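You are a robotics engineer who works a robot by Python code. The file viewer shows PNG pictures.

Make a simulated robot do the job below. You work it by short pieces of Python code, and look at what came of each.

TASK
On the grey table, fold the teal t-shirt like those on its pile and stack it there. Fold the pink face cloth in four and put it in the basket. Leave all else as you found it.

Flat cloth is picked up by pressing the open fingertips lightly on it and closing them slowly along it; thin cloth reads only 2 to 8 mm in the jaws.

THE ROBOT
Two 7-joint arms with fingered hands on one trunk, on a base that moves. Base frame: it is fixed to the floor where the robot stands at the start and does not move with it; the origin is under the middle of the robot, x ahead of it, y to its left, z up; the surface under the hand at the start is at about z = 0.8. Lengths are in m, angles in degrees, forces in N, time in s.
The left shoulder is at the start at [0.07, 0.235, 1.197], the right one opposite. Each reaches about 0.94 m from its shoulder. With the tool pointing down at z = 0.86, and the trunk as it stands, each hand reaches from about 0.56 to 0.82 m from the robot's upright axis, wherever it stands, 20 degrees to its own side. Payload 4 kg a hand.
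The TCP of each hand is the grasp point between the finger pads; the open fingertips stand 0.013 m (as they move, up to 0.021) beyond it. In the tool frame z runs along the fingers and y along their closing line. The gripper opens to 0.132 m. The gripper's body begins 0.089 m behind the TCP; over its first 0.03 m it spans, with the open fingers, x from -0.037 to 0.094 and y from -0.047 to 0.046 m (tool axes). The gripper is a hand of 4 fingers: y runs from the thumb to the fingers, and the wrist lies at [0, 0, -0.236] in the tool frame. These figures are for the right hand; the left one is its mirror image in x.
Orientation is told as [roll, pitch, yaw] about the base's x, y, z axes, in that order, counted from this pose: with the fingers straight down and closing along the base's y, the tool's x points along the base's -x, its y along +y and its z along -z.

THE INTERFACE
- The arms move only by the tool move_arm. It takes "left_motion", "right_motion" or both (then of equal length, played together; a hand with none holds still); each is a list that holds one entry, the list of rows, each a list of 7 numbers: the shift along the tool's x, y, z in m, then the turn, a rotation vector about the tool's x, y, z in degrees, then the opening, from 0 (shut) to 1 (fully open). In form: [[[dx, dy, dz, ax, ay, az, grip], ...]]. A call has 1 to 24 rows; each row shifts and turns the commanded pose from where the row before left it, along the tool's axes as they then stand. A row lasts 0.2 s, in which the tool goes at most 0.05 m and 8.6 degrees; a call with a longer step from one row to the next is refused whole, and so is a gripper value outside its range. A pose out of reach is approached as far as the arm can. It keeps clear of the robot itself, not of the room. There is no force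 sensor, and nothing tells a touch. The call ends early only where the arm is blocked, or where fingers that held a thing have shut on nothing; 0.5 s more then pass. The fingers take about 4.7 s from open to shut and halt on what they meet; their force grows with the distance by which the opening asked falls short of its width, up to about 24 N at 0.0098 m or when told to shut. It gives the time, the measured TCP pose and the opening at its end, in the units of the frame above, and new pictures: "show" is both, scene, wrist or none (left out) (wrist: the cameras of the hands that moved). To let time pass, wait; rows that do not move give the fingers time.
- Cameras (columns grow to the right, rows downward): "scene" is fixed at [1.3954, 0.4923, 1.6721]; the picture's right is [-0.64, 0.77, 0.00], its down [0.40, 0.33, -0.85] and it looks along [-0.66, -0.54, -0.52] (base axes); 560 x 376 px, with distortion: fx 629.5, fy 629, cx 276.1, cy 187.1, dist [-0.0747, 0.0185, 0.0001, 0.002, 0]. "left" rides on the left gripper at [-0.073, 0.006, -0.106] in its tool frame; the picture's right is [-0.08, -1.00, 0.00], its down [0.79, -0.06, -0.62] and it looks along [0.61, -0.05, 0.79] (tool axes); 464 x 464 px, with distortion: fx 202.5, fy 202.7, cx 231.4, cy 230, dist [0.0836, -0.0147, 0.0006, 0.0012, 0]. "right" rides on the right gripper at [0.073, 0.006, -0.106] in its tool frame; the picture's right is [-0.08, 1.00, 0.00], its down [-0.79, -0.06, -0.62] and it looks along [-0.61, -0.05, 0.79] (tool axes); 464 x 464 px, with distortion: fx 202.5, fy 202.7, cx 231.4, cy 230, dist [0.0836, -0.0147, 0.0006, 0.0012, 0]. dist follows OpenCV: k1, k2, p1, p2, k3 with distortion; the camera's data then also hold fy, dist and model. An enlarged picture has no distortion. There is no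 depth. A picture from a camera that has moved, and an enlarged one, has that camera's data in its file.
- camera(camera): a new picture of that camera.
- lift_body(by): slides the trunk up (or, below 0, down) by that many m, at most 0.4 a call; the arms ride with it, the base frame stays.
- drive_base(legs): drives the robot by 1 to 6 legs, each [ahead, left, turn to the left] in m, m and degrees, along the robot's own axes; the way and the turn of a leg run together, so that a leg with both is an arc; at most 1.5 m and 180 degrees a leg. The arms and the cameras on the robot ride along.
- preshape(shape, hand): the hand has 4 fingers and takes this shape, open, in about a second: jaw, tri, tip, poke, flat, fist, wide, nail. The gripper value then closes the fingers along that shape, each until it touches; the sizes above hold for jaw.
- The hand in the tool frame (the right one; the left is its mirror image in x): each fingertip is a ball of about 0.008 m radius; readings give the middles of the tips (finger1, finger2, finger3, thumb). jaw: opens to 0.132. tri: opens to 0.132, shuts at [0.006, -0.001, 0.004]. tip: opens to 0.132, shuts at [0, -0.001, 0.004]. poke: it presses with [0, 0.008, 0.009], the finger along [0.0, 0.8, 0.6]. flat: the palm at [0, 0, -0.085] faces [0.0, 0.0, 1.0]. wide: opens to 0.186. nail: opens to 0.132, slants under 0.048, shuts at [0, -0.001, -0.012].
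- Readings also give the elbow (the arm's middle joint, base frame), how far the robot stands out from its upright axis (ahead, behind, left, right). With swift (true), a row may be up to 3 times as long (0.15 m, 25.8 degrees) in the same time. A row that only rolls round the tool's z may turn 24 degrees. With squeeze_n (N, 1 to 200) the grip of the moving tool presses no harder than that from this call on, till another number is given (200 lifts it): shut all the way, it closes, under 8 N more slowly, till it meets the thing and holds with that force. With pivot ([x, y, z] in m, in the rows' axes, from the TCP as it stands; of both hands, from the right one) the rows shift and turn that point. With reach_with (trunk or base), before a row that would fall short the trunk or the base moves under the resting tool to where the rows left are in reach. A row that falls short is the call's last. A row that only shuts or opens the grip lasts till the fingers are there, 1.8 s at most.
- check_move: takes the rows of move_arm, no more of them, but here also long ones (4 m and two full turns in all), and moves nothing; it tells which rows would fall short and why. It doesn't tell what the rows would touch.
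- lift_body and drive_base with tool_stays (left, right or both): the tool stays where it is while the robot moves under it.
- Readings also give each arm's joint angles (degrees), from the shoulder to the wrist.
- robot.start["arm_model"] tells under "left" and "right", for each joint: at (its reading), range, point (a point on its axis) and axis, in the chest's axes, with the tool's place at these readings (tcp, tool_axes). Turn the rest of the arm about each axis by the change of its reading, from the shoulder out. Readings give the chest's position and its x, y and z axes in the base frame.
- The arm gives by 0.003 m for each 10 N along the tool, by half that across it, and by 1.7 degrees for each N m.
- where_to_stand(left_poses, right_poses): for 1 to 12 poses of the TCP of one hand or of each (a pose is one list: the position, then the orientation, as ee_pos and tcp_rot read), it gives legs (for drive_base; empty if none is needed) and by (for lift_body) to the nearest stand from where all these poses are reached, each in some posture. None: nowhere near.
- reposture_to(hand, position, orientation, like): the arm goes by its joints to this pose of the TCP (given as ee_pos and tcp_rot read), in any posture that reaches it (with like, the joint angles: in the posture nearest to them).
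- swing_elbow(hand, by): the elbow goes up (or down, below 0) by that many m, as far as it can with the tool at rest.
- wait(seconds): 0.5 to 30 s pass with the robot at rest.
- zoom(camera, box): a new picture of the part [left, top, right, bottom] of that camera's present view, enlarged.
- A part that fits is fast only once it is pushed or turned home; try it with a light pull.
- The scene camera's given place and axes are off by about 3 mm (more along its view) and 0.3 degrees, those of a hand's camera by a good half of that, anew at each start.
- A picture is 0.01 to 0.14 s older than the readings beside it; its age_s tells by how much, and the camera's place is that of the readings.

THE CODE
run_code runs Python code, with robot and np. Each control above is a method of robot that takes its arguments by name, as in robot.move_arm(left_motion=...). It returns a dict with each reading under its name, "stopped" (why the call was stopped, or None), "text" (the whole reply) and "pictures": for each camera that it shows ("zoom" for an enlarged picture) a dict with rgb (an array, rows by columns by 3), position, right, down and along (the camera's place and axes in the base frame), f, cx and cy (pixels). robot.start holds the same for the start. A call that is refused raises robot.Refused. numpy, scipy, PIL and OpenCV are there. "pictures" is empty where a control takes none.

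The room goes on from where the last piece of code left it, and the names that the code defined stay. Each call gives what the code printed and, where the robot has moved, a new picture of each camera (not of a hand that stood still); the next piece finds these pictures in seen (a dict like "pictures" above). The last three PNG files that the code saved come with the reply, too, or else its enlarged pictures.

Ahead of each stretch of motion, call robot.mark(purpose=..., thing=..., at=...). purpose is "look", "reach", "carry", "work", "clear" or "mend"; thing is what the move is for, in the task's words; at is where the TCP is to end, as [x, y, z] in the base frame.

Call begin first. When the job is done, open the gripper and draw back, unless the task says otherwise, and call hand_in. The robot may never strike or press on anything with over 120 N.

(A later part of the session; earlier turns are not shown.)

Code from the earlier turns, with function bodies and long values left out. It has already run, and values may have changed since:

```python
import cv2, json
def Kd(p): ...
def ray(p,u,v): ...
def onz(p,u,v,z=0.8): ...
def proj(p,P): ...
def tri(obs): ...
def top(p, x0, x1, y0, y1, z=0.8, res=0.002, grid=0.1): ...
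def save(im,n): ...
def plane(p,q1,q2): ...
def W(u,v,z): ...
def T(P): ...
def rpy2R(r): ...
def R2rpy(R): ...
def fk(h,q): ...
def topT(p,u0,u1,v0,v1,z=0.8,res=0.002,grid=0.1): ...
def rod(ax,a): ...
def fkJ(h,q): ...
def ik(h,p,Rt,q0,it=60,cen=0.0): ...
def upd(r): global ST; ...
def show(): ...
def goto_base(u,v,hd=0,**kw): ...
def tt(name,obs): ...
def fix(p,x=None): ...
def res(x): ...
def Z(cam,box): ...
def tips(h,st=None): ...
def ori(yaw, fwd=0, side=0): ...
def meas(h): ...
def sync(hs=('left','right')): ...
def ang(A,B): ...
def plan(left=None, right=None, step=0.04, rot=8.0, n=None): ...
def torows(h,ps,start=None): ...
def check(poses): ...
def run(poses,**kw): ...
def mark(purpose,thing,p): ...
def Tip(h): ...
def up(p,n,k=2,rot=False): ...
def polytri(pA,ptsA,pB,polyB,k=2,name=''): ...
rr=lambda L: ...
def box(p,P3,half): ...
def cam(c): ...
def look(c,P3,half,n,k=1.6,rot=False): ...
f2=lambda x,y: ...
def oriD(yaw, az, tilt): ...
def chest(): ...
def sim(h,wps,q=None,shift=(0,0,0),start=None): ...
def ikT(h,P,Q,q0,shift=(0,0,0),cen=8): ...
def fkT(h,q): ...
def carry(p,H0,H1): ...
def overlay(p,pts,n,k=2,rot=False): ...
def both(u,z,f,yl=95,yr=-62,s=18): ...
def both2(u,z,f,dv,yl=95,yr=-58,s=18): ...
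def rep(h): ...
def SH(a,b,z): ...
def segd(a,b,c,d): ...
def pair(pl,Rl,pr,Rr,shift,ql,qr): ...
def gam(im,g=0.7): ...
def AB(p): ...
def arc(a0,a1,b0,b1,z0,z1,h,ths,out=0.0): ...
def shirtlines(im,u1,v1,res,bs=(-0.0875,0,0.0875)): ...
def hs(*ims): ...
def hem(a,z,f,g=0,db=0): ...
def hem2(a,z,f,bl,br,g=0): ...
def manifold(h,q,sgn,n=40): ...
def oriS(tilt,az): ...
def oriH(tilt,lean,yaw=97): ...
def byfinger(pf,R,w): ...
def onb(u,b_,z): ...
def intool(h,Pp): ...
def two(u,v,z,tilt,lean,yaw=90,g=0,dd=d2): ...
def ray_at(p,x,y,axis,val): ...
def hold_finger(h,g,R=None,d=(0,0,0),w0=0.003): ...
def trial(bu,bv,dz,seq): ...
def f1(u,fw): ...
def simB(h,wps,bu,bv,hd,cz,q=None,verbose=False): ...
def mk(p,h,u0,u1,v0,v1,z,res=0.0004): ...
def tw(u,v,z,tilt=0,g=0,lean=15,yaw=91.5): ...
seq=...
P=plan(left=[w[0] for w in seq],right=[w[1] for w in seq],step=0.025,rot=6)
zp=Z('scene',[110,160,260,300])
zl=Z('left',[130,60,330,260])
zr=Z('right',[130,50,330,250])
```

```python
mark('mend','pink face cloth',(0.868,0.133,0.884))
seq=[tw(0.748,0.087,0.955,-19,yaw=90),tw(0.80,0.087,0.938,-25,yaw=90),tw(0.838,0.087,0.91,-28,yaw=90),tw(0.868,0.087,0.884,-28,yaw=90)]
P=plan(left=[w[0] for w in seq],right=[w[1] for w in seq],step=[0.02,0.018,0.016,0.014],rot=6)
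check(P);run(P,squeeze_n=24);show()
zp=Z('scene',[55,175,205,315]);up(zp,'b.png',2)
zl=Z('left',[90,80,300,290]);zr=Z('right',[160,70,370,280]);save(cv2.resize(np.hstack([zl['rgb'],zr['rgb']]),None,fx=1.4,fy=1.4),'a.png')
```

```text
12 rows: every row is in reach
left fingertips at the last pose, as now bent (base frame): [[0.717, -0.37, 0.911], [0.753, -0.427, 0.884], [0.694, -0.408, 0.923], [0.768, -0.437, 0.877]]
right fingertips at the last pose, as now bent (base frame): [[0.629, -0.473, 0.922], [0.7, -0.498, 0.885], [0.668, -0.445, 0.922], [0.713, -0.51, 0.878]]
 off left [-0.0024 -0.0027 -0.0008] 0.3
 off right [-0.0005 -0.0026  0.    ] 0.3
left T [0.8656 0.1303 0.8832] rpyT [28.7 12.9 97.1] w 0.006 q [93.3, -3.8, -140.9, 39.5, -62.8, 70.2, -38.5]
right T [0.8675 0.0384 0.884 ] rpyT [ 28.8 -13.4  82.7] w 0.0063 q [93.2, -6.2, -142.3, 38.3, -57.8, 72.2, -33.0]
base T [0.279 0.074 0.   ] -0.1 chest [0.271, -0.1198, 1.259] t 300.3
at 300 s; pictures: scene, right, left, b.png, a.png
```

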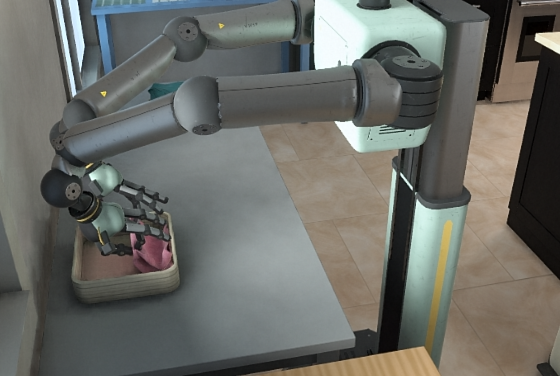

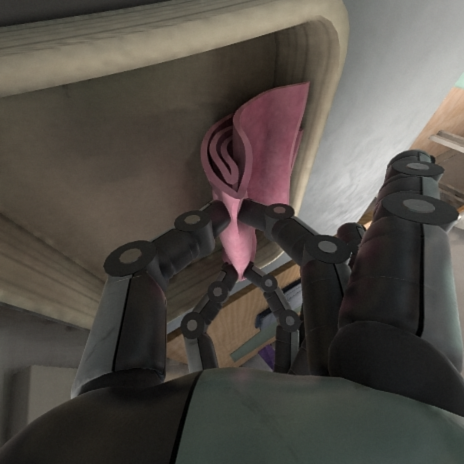

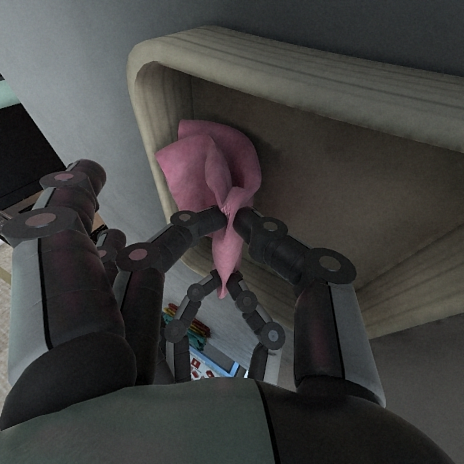

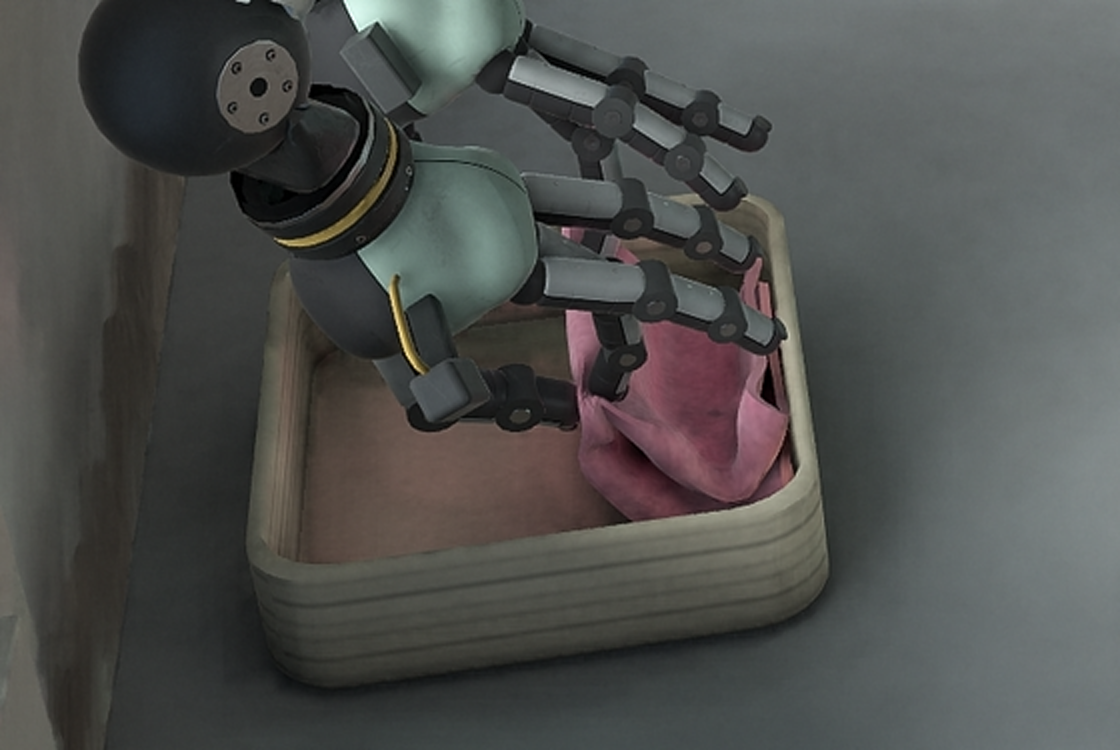

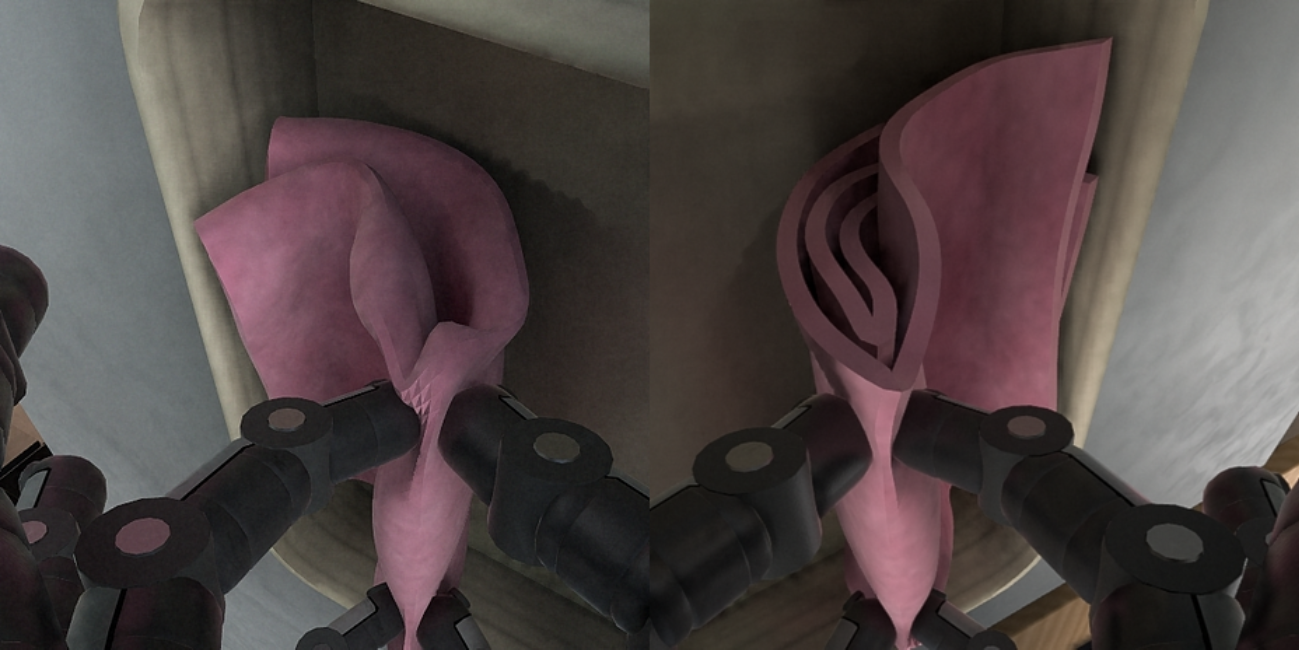

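```python
mark('carry','pink face cloth',(0.918,0.133,0.864))
seq=[tw(0.895,0.087,0.872,-23,yaw=90),tw(0.918,0.087,0.864,-16,yaw=91)]
P=plan(left=[w[0] for w in seq],right=[w[1] for w in seq],step=0.01,rot=6)
check(P);run(P,squeeze_n=24);show()
zp=Z('scene',[55,190,195,315]);up(zp,'b.png',2)
zl=Z('left',[80,80,310,310]);zr=Z('right',[160,60,390,290]);save(cv2.resize(np.hstack([zl['rgb'],zr['rgb']]),None,fx=1.4,fy=1.4),'a.png')
```

```text
6 rows: every row is in reach
left fingertips at the last pose, as now bent (base frame): [[0.751, -0.398, 0.875], [0.791, -0.457, 0.861], [0.727, -0.435, 0.888], [0.808, -0.468, 0.858]]
right fingertips at the last pose, as now bent (base frame): [[0.664, -0.502, 0.884], [0.738, -0.529, 0.863], [0.702, -0.474, 0.888], [0.753, -0.541, 0.86]]
 off left [-0.0025 -0.0031 -0.0012] 0.5
 off right [-0.0001 -0.0028  0.0004] 0.4
left T [0.9147 0.1299 0.8628] rpyT [17.  14.4 95.6] w 0.006 q [91.2, -1.2, -132.9, 37.6, -59.9, 55.4, -38.4]
right T [0.9187 0.0382 0.8644] rpyT [ 16.7 -14.6  86.5] w 0.0065 q [91.3, -5.6, -138.6, 34.9, -53.8, 60.7, -34.0]
base T [0.279 0.074 0.   ] -0.1 chest [0.2712, -0.1201, 1.259] t 302.0
at 302 s; pictures: scene, right, left, b.png, a.png
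```

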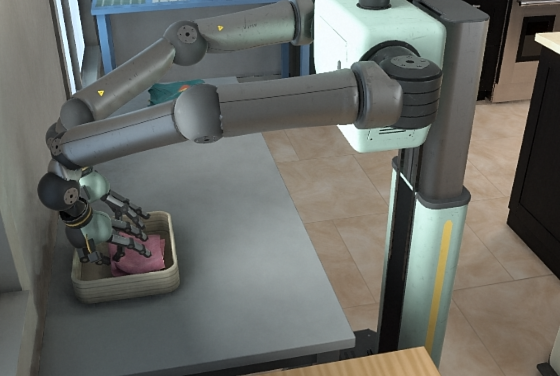

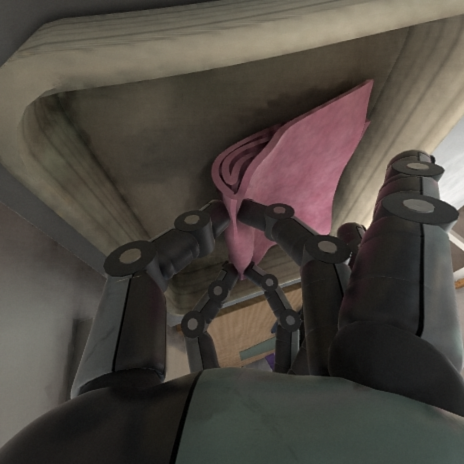

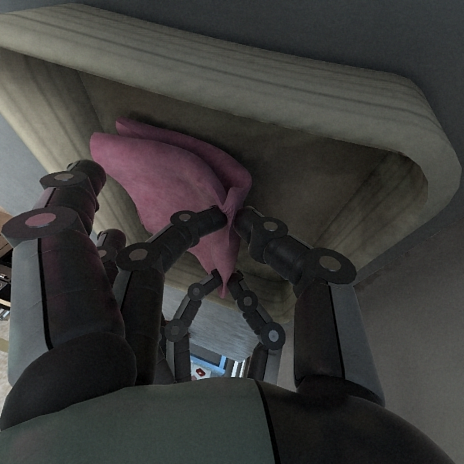

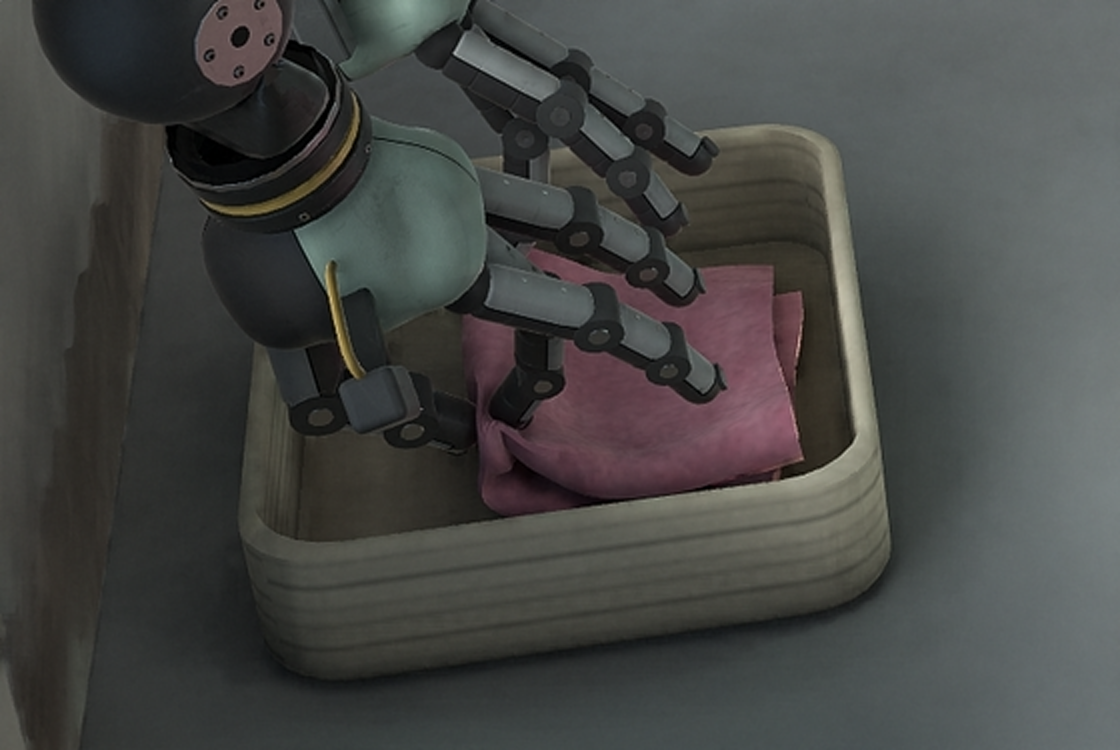

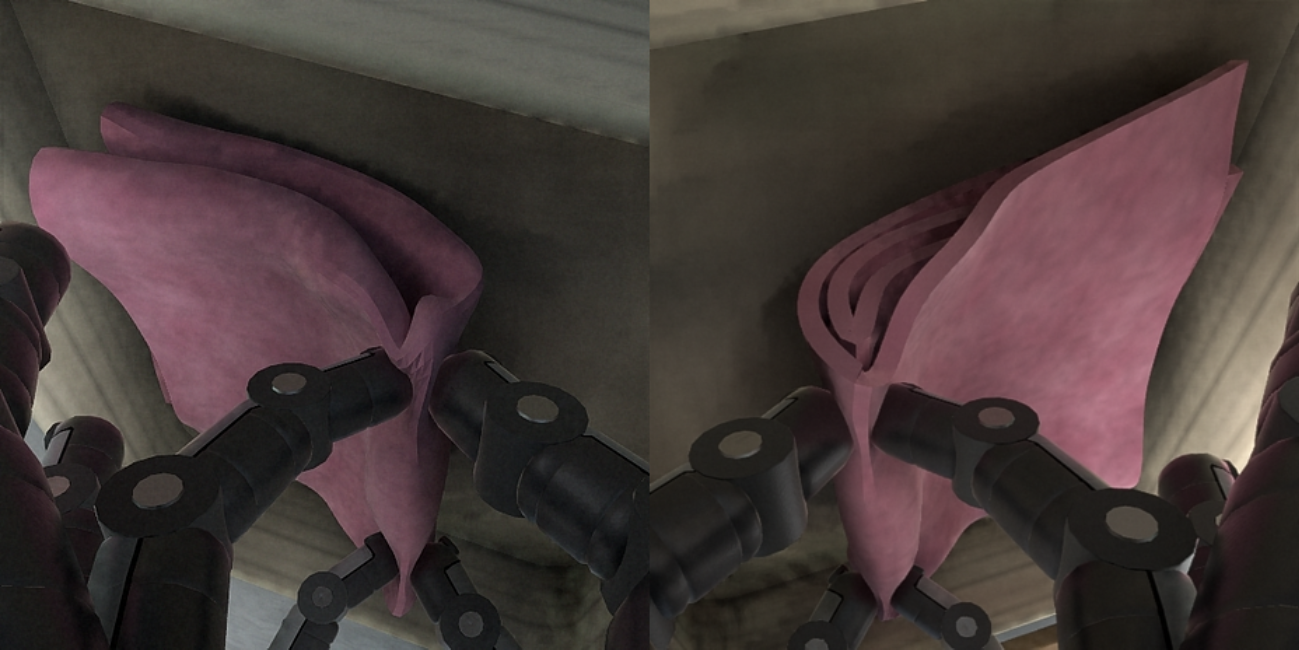

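```python
RA=tw(0,0,0,-4,yaw=91)
L=[hold_finger('left',0.31,RA[0][1],(0.003,0,0.006))];Rr=[hold_finger('right',0.31,RA[1][1],(0.002,0,0.006))]
print(L[0][0].round(3),Rr[0][0].round(3))
mark('clear','pink face cloth',tuple(L[0][0]))
P=plan(left=L,right=Rr,n=8);check(P);run(P);show();print(Tip('left').round(3),Tip('right').round(3))
zp=Z('scene',[55,190,195,315]);up(zp,'b.png',2)
zl=Z('left',[50,80,310,340]);zr=Z('right',[150,60,410,320]);save(cv2.resize(np.hstack([zl['rgb'],zr['rgb']]),None,fx=1.4,fy=1.4),'a.png')
```

```text
[0.938 0.133 0.871] [0.939 0.041 0.871]
8 rows: every row is in reach
left fingertips at the last pose, as now bent (base frame): [[0.768, -0.411, 0.866], [0.809, -0.47, 0.867], [0.741, -0.446, 0.879], [0.825, -0.481, 0.867]]
right fingertips at the last pose, as now bent (base frame): [[0.678, -0.513, 0.872], [0.756, -0.542, 0.868], [0.715, -0.484, 0.879], [0.771, -0.554, 0.869]]
 off left [-0.0031 -0.0035 -0.0001] 0.2
 off right [-0.001  -0.0032  0.001 ] 0.3
left T [0.9353 0.1298 0.8706] rpyT [ 4.2 14.9 92.3] w 0.0387 q [93.8, 9.6, -119.8, 55.9, -56.6, 31.2, -34.5]
right T [0.9381 0.0381 0.8717] rpyT [  4.2 -15.3  90. ] w 0.039 q [94.8, 5.2, -124.2, 53.2, -52.8, 35.6, -32.9]
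base T [0.279 0.074 0.   ] -0.1 chest [0.271, -0.1199, 1.259] t 304.0
[[0.833 0.153 0.884]
 [0.907 0.128 0.867]
 [0.836 0.109 0.894]
 [0.964 0.129 0.864]] [[0.838 0.011 0.884]
 [0.91  0.039 0.869]
 [0.836 0.055 0.897]
 [0.967 0.039 0.866]]
at 304 s; pictures: scene, right, left, b.png, a.png
```

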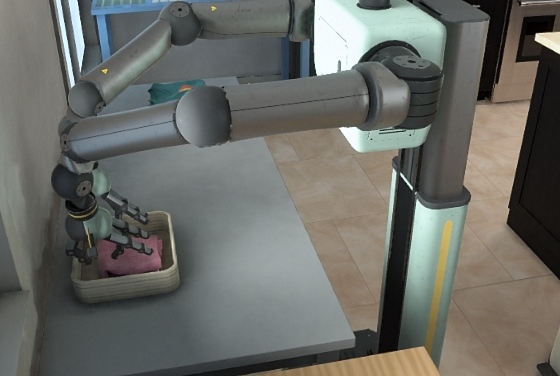

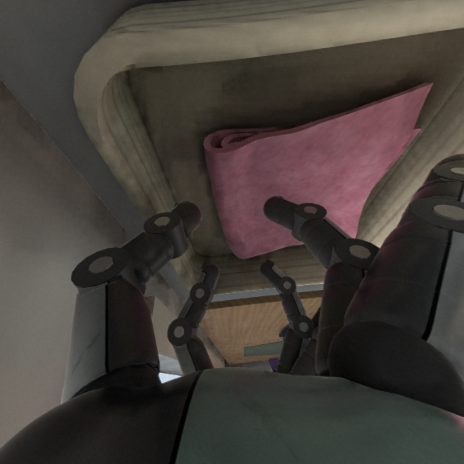

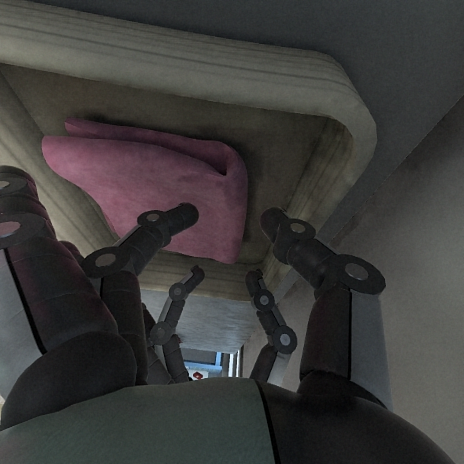

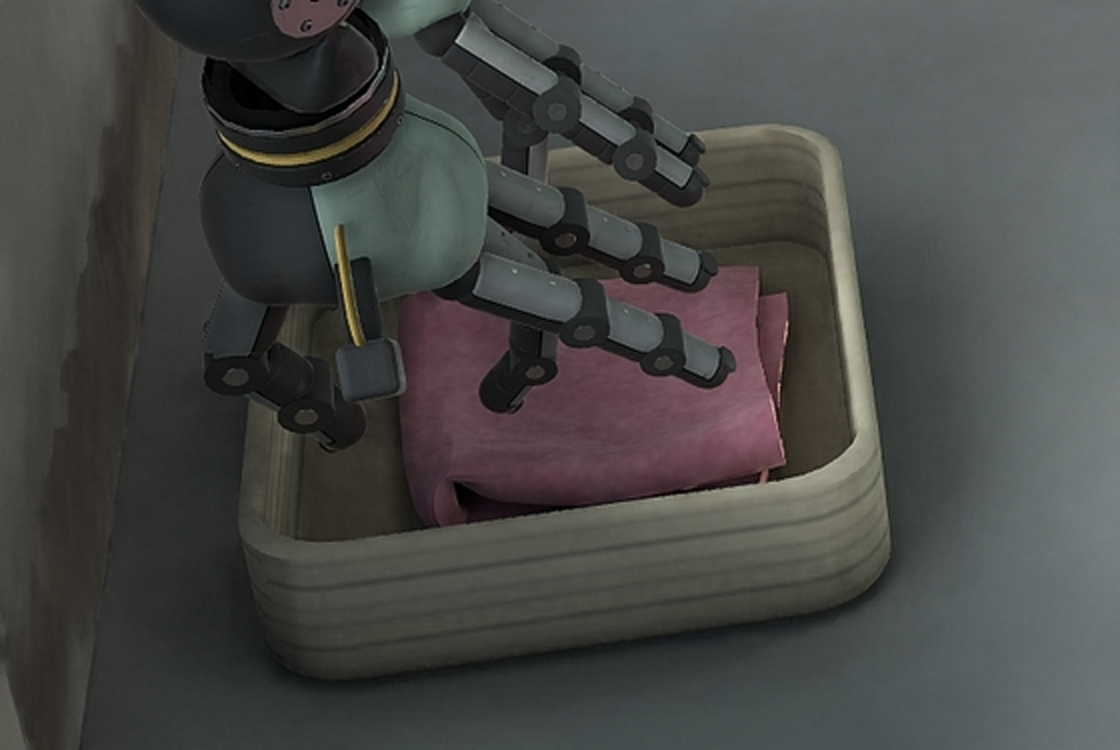

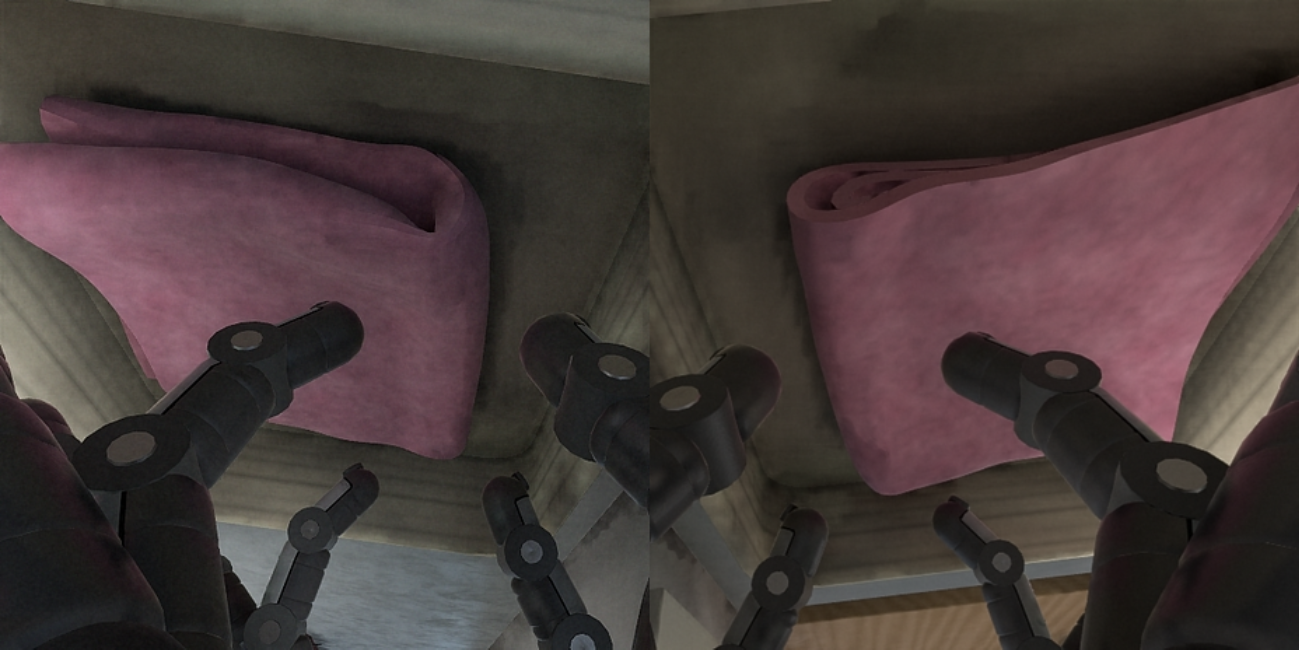

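```python
mark('clear','pink face cloth',(0.66,0.22,1.06))
a=tw(0.925,0.087,0.92,-2,g=0.31,yaw=91)
P=plan(left=[a[0],((0.86,0.165,0.99),oriH(0,-9,90),1.0)],right=[a[1],((0.86,0.0,0.99),oriH(0,9,90),1.0)],step=[0.025,0.035])
check(P);run(P)
pl=cam('left');pr=cam('right')
save(np.hstack([topT(q,0.76,1.01,-0.06,0.22,0.824,0.0005,0.05) for q in (pl,pr)]),'a.png')
P=plan(left=[((0.66,0.22,1.06),ori(90),1.0)],right=[((0.66,-0.07,1.06),ori(90),1.0)],step=0.035)
run(P);show()
zp=Z('scene',[60,200,195,315]);up(zp,'b.png',1.8)
z1=Z('scene',[140,62,225,125]);up(z1,'c.png',1.6)
```

```text
6 rows: every row is in reach
left fingertips at the last pose, as now bent (base frame): [[0.709, -0.319, 0.998], [0.752, -0.385, 0.985], [0.682, -0.356, 1.004], [0.797, -0.42, 0.986]]
right fingertips at the last pose, as now bent (base frame): [[0.579, -0.488, 0.997], [0.653, -0.514, 0.985], [0.606, -0.452, 1.006], [0.697, -0.55, 0.986]]
 off left [-0.0034 -0.0034  0.0003] 0.3
 off right [-0.0018 -0.0034  0.0007] 0.5
 off left [-0.0034 -0.0038  0.0007] 0.4
 off right [-0.0023 -0.0027  0.0003] 0.3
left T [0.6566 0.2162 1.0607] rpyT [ 0.1 -0.3 90.2] w 0.1313 q [130.2, 36.3, -110.6, 135.3, -70.4, 25.3, 7.7]
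right T [ 0.6577 -0.0727  1.0603] rpyT [ 0.  -0.2 89.8] w 0.132 q [128.5, 37.3, -108.9, 135.2, -71.9, 24.8, 7.0]
base T [0.279 0.074 0.   ] -0.1 chest [0.2691, -0.1187, 1.2582] t 309.0
at 309 s; pictures: scene, right, left, a.png, b.png, c.png
```

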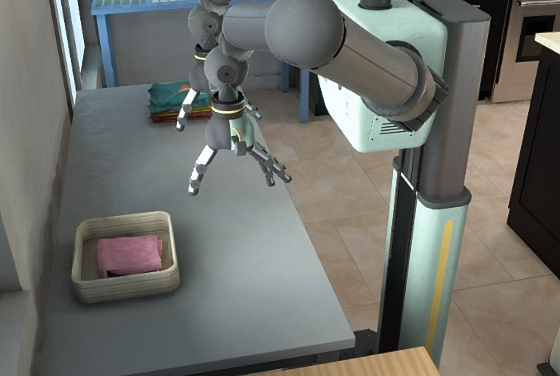

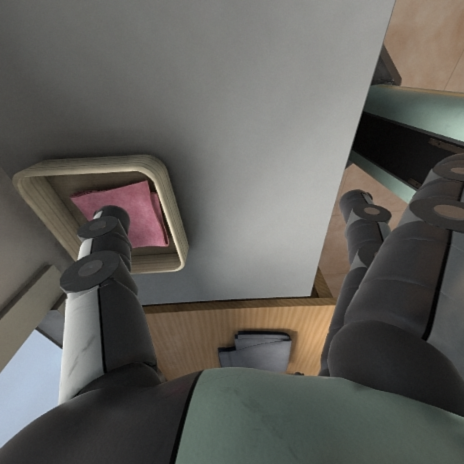

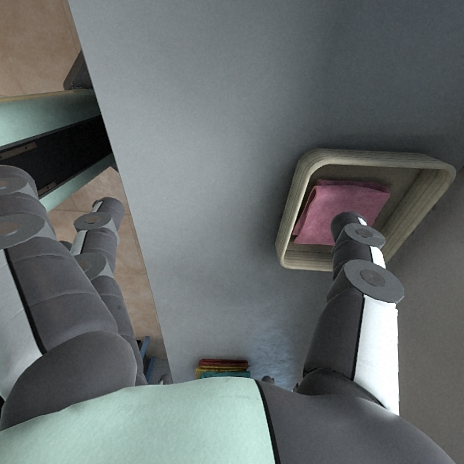

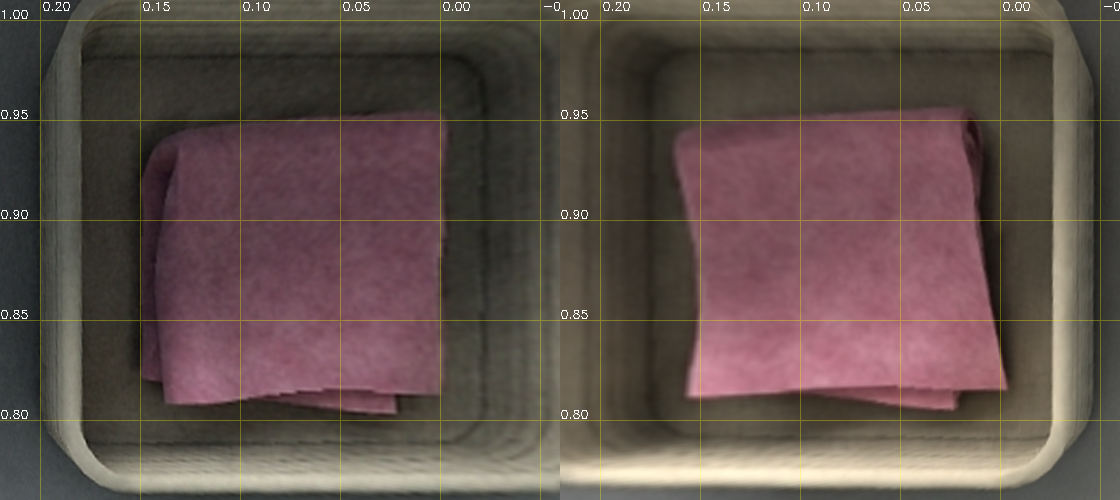

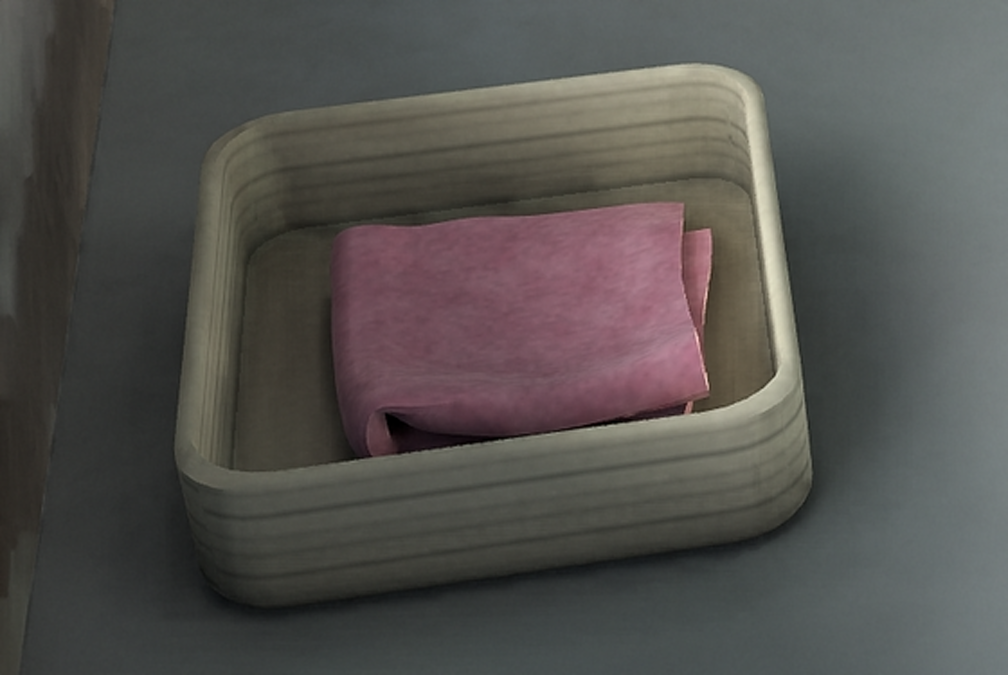

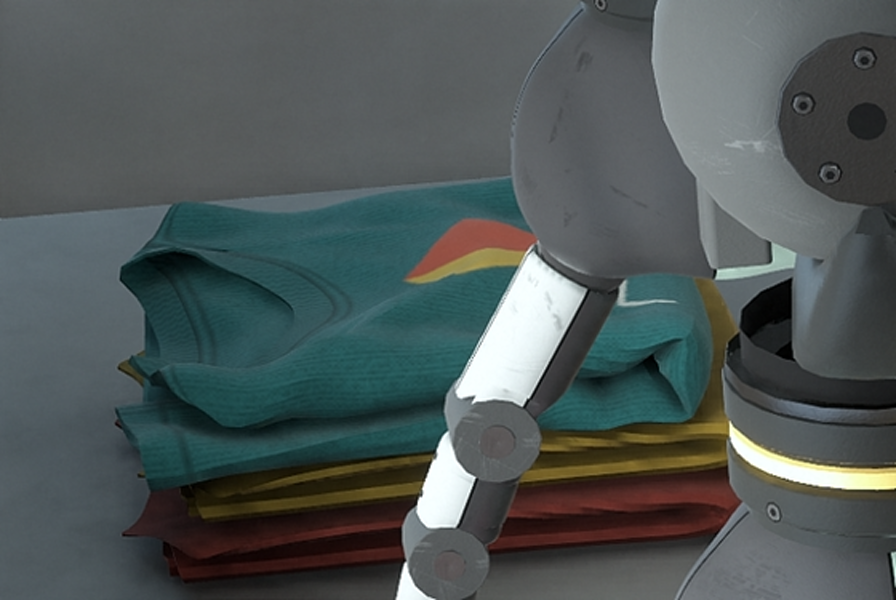

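Request:
hand_in()

```text
Handed in.
```

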